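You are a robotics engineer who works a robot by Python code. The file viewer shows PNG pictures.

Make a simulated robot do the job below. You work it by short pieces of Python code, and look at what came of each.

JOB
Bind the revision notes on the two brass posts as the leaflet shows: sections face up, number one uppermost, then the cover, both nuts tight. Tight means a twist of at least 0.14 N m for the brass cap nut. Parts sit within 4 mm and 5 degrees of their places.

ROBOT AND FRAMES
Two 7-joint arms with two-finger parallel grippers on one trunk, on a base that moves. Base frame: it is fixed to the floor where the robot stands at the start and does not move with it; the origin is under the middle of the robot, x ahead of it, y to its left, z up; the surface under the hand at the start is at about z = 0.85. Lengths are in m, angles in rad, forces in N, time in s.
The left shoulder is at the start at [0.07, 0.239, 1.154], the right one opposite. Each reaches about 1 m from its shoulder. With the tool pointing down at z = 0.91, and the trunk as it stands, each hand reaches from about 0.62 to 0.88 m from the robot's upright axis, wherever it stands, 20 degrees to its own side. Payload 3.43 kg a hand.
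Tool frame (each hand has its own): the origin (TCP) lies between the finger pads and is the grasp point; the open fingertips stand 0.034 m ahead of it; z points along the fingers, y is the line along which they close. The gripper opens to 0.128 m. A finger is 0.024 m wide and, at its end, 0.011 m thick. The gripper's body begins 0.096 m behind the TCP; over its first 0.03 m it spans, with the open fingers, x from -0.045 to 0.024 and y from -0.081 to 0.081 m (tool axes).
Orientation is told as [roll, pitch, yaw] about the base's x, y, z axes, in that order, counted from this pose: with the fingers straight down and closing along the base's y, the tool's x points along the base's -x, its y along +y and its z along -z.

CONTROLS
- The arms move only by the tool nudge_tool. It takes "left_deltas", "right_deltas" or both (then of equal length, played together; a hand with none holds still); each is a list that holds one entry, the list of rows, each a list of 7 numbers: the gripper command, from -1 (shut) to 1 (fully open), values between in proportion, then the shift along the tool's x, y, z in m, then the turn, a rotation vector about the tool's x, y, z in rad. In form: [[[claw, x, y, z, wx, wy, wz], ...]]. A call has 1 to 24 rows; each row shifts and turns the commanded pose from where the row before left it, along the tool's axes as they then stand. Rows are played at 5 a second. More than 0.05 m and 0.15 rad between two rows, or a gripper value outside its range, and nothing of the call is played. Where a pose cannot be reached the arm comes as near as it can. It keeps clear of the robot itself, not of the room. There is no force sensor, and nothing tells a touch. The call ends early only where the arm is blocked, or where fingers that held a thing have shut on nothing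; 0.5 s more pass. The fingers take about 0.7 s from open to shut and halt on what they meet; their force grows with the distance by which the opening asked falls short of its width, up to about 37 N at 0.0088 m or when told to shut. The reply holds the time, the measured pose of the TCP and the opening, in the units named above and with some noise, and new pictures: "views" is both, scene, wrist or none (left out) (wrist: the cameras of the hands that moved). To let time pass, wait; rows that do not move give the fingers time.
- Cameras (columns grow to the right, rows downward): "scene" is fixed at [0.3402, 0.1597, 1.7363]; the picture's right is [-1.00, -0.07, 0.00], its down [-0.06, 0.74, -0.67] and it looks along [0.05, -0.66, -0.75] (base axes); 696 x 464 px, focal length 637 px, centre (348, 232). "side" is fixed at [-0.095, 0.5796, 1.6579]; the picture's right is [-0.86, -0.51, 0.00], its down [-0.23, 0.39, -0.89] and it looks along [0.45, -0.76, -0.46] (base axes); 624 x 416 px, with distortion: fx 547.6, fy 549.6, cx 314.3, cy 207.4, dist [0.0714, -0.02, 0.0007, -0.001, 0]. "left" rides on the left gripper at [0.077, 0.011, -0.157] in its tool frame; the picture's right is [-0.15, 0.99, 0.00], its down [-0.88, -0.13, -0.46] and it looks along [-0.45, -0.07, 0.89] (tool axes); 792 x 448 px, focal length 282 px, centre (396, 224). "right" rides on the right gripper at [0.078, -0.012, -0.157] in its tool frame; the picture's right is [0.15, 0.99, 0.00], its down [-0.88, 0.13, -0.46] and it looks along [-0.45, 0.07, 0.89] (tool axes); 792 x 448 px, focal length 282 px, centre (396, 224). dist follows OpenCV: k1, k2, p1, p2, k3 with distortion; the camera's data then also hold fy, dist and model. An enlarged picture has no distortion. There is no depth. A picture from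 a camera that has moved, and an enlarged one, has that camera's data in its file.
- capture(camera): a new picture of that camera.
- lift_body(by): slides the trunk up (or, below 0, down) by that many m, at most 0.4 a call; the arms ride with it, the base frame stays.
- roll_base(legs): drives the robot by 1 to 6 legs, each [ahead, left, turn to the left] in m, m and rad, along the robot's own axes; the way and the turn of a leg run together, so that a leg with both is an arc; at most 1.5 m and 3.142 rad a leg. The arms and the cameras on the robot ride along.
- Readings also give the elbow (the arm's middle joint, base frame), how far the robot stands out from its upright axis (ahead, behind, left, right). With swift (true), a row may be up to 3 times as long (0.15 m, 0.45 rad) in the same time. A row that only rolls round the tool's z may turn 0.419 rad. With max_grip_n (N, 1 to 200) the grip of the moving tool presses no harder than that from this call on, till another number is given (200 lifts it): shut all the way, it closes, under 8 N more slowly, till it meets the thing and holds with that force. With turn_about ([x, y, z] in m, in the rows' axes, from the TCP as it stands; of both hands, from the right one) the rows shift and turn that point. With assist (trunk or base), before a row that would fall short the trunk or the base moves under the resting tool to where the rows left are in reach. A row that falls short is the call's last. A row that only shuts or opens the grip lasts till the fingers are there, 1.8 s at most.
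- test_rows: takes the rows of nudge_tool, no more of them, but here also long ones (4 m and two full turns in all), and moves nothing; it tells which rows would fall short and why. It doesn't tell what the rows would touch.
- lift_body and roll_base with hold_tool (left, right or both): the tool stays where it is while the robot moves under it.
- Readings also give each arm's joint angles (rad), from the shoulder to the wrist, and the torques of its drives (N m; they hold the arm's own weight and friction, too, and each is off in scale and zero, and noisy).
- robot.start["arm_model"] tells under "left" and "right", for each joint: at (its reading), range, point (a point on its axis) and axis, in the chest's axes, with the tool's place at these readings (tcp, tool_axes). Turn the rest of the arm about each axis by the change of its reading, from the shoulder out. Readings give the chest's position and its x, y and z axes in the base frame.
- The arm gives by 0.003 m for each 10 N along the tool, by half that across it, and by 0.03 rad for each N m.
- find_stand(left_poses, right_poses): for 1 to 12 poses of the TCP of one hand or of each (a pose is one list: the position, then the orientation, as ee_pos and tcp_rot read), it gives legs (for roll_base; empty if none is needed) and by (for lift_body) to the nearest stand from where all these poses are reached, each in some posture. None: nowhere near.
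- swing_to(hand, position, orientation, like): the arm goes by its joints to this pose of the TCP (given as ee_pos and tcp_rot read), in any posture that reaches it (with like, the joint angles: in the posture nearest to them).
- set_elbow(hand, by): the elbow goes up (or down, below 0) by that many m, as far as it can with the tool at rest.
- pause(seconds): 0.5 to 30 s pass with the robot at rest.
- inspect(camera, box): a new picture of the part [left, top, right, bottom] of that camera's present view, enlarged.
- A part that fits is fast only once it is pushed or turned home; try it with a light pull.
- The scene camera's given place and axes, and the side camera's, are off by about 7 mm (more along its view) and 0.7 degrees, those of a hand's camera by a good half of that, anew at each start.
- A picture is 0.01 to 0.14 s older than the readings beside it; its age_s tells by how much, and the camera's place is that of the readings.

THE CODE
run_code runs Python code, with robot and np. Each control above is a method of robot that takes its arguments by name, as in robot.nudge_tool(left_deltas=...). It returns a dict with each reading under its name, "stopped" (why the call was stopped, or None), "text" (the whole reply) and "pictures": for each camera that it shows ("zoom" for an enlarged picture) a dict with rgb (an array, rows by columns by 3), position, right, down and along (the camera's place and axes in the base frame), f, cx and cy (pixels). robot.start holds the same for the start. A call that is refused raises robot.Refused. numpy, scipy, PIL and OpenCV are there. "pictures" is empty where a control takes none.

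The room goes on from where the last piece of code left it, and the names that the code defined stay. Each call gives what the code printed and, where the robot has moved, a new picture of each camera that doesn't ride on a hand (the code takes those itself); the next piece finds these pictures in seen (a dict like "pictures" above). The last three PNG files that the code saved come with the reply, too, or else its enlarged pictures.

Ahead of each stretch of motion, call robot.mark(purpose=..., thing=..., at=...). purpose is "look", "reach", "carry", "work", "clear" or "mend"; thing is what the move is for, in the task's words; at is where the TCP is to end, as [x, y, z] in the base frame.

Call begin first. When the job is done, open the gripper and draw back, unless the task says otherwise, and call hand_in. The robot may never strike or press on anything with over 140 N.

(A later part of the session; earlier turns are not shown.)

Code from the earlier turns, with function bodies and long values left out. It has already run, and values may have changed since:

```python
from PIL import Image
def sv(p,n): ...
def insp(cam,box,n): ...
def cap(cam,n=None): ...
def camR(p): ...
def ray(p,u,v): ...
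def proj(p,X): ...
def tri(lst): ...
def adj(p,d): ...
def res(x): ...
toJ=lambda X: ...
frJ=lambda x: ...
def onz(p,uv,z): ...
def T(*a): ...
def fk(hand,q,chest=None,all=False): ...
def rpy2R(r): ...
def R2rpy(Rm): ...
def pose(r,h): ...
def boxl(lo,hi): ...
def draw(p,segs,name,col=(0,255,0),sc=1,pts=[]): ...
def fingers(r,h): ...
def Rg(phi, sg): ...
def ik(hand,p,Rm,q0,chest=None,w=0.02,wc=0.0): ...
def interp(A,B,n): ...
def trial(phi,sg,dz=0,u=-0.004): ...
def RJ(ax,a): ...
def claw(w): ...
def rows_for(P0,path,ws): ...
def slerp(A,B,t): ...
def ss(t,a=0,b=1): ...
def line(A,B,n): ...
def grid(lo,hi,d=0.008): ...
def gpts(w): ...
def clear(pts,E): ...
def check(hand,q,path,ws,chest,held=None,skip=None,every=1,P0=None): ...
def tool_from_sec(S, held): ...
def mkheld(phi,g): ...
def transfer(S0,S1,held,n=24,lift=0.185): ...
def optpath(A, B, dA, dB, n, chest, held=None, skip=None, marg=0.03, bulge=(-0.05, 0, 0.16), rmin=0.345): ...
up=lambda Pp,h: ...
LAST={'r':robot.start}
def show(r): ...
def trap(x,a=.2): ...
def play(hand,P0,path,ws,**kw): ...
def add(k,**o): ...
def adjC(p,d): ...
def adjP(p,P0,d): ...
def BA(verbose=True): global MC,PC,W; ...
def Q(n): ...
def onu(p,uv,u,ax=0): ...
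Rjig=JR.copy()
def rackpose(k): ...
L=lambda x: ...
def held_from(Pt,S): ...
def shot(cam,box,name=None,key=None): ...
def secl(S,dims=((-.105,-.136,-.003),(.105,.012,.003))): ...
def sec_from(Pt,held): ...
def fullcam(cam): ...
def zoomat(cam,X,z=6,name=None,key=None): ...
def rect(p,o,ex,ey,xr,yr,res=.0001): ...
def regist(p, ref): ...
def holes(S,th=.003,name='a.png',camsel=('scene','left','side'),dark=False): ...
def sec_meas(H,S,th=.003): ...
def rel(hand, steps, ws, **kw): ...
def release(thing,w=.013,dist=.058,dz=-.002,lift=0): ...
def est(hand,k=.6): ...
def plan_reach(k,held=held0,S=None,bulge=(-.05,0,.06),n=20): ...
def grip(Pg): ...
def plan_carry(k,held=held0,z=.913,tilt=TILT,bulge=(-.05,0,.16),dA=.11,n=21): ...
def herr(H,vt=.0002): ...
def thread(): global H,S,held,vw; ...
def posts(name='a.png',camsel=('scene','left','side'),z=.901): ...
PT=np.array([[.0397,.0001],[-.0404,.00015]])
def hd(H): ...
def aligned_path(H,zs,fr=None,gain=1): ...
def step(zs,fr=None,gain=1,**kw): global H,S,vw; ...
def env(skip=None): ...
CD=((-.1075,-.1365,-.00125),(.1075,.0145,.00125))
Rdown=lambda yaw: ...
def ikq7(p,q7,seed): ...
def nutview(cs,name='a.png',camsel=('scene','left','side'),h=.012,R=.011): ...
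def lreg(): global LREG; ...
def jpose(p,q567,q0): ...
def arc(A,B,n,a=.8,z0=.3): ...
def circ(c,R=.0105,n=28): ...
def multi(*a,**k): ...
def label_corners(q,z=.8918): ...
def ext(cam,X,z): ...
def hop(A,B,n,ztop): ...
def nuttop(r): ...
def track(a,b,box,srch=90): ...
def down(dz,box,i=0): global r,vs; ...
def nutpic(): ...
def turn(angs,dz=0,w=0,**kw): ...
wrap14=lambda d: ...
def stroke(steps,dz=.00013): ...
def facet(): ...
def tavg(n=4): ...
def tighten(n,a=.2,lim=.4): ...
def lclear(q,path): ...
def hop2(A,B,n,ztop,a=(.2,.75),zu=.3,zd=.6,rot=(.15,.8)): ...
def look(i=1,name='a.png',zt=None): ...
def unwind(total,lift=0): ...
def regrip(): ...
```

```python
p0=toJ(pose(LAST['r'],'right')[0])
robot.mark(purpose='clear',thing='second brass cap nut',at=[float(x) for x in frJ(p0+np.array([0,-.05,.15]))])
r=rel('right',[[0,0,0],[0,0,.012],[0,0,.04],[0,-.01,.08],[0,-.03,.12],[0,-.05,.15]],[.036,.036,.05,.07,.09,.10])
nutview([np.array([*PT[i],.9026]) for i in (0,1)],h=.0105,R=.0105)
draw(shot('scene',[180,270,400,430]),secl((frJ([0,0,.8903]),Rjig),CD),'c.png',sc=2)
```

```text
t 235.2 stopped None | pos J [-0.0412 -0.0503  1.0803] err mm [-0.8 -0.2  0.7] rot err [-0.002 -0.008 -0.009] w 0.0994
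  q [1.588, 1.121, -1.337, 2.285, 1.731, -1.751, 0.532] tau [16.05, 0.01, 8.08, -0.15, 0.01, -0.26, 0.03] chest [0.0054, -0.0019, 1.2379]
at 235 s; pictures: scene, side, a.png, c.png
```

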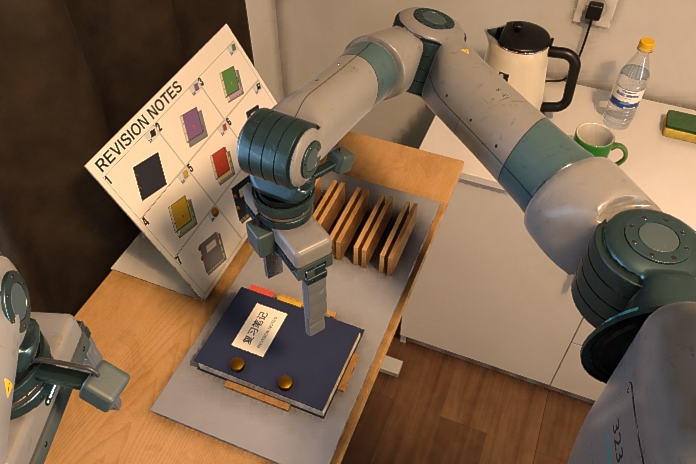

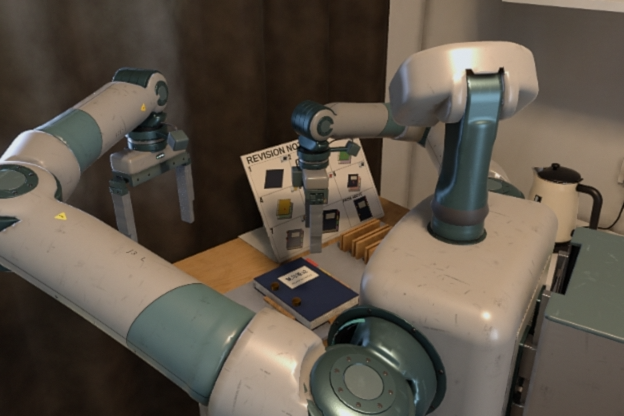

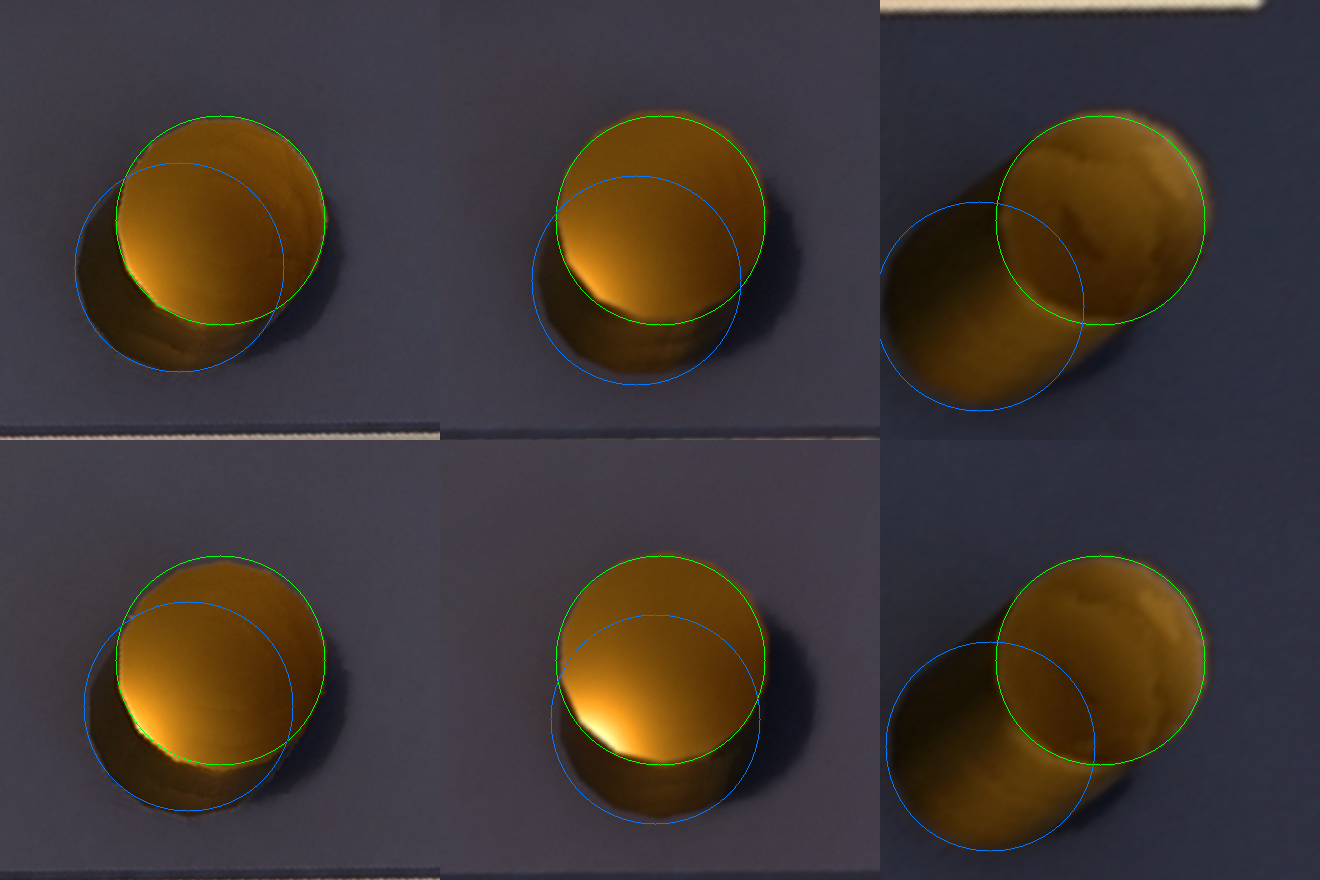

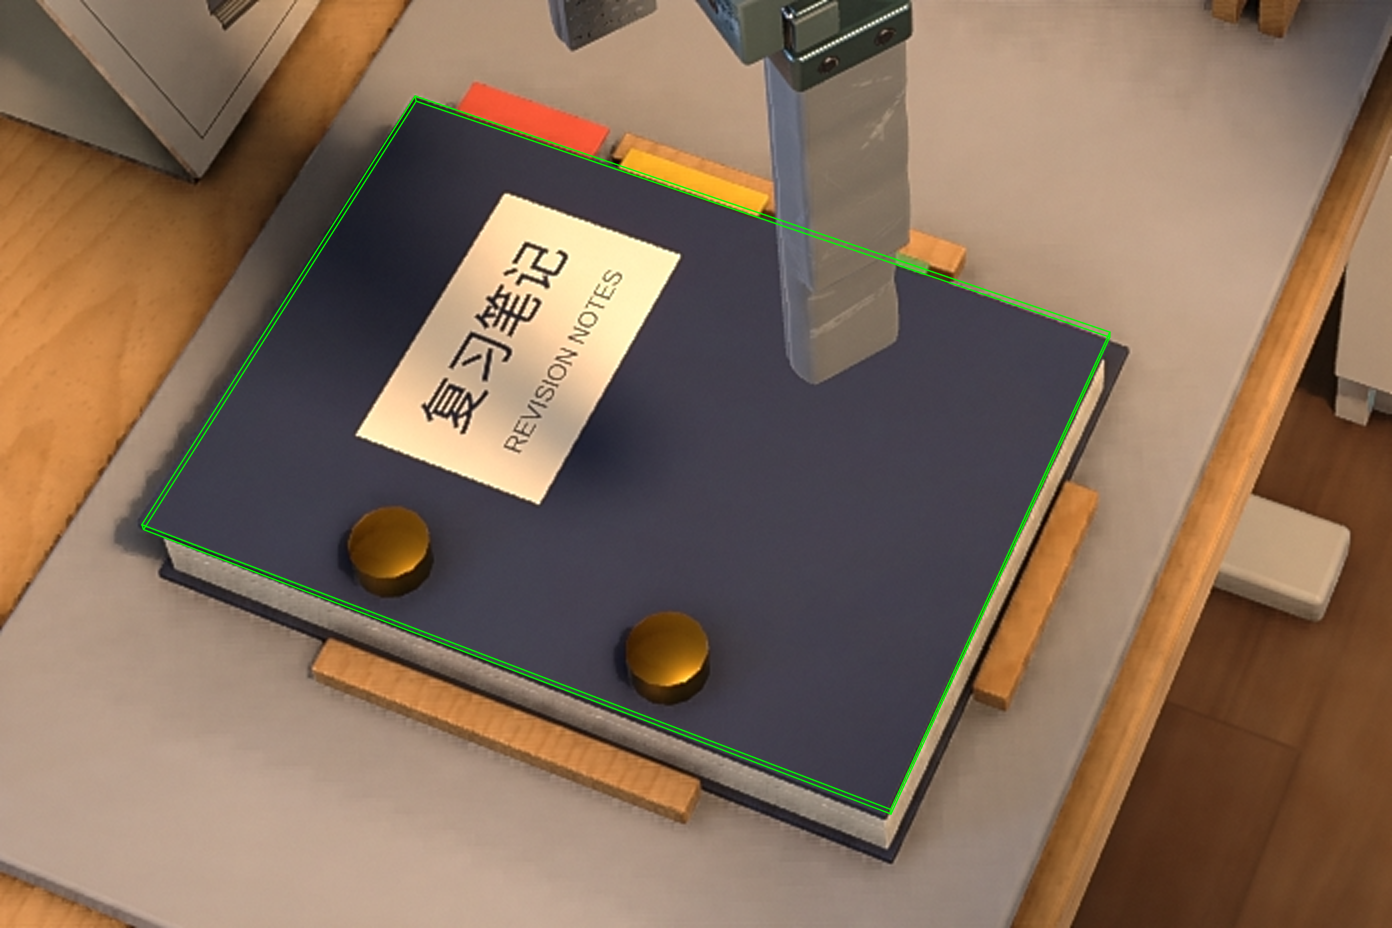

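```python
s0=np.asarray(robot.start['pictures']['scene']['rgb']);s1=np.asarray(robot.capture(camera='scene')['pictures']['scene']['rgb'])
Image.fromarray(np.hstack([s0,s1]).astype(np.uint8)).save('a.png')
p=robot.inspect(camera='side',box=[215,130,425,335])['pictures']['zoom'];Image.fromarray(np.asarray(p['rgb']).astype(np.uint8)).resize((np.asarray(p['rgb']).shape[1]*2,np.asarray(p['rgb']).shape[0]*2)).save('b.png')
p=robot.capture(camera='right')['pictures']['right'];Image.fromarray(np.asarray(p['rgb']).astype(np.uint8)).resize((1584,896)).save('c.png')
```

```text
at 235 s; pictures: a.png, b.png, c.png
```

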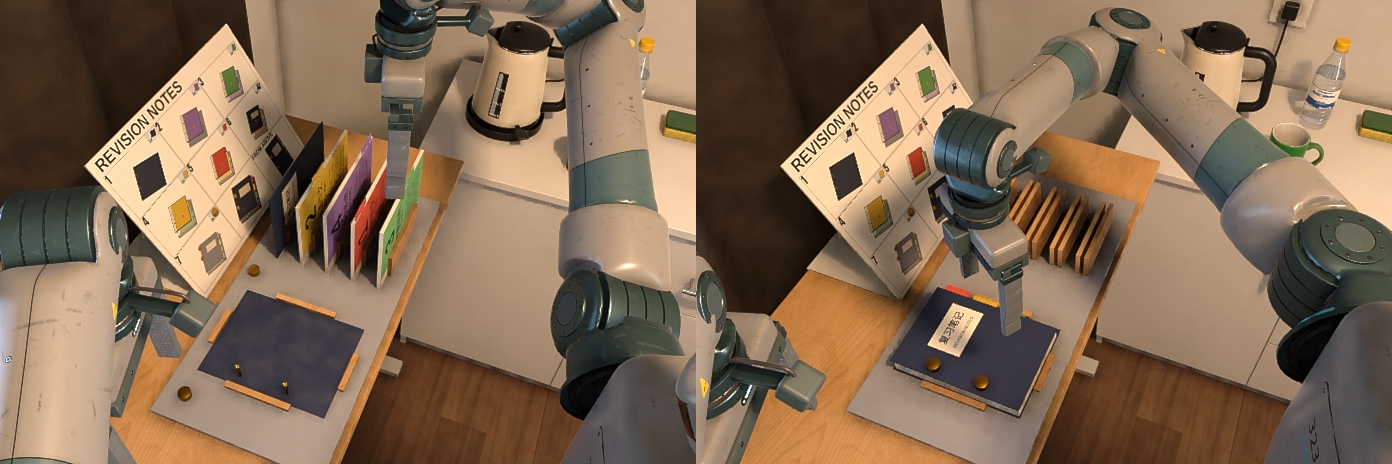

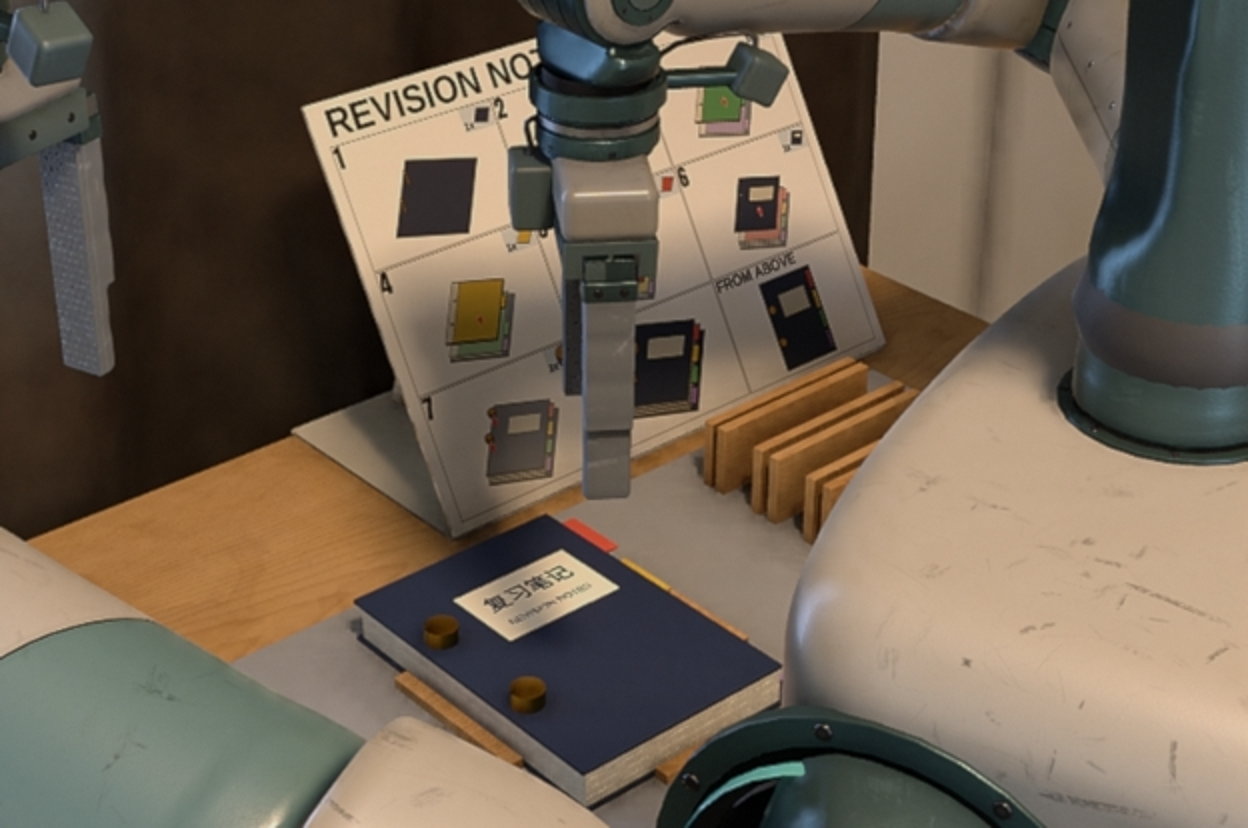

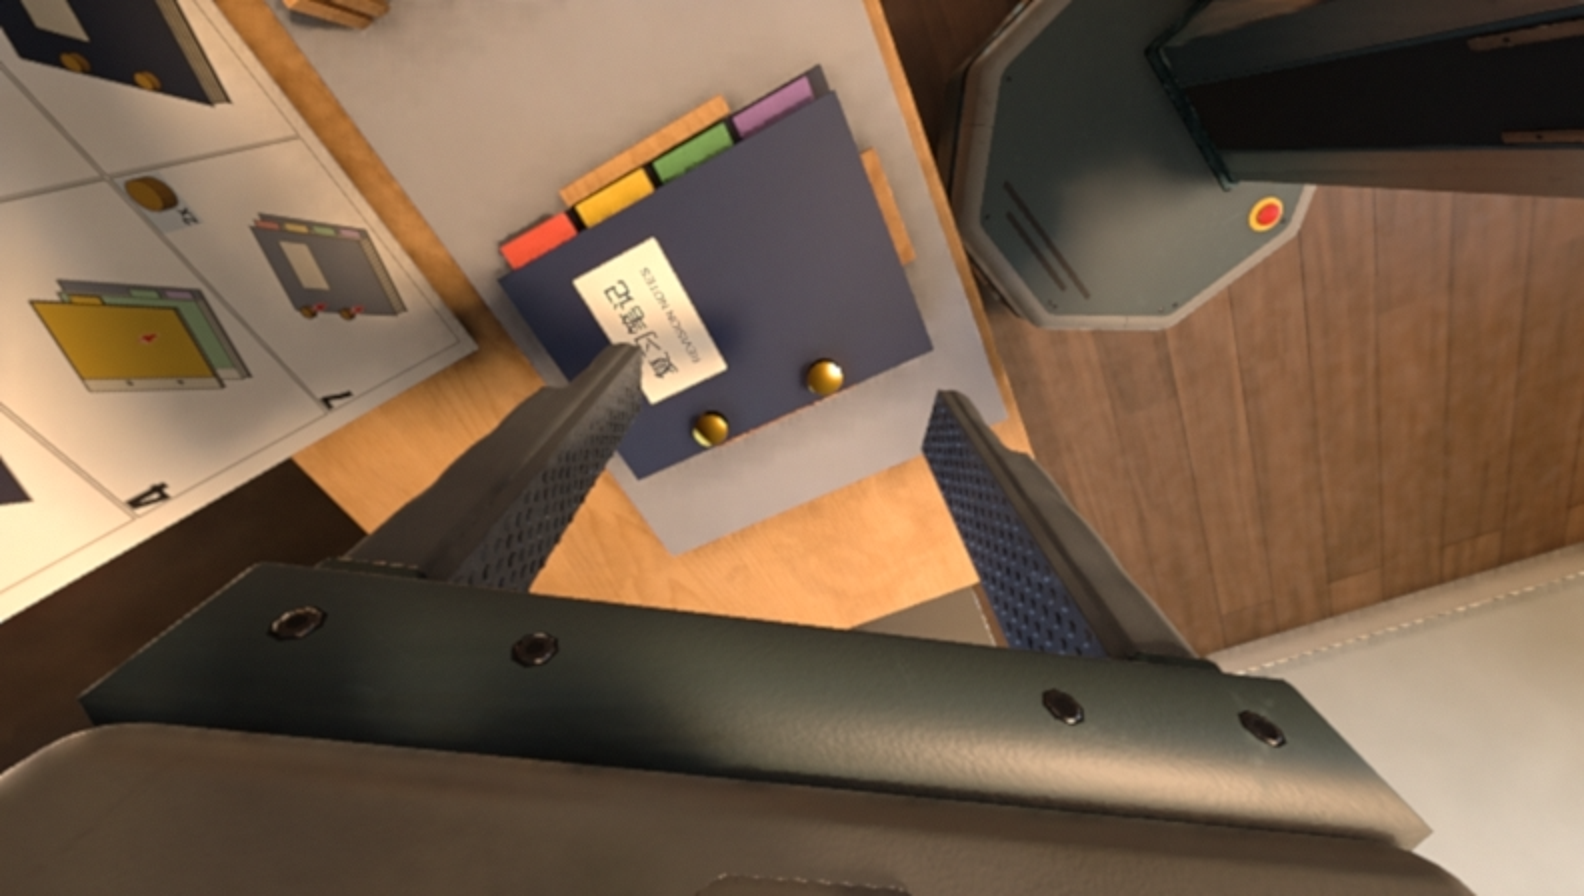

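Request:
hand_in()

```text
Handed in.
```

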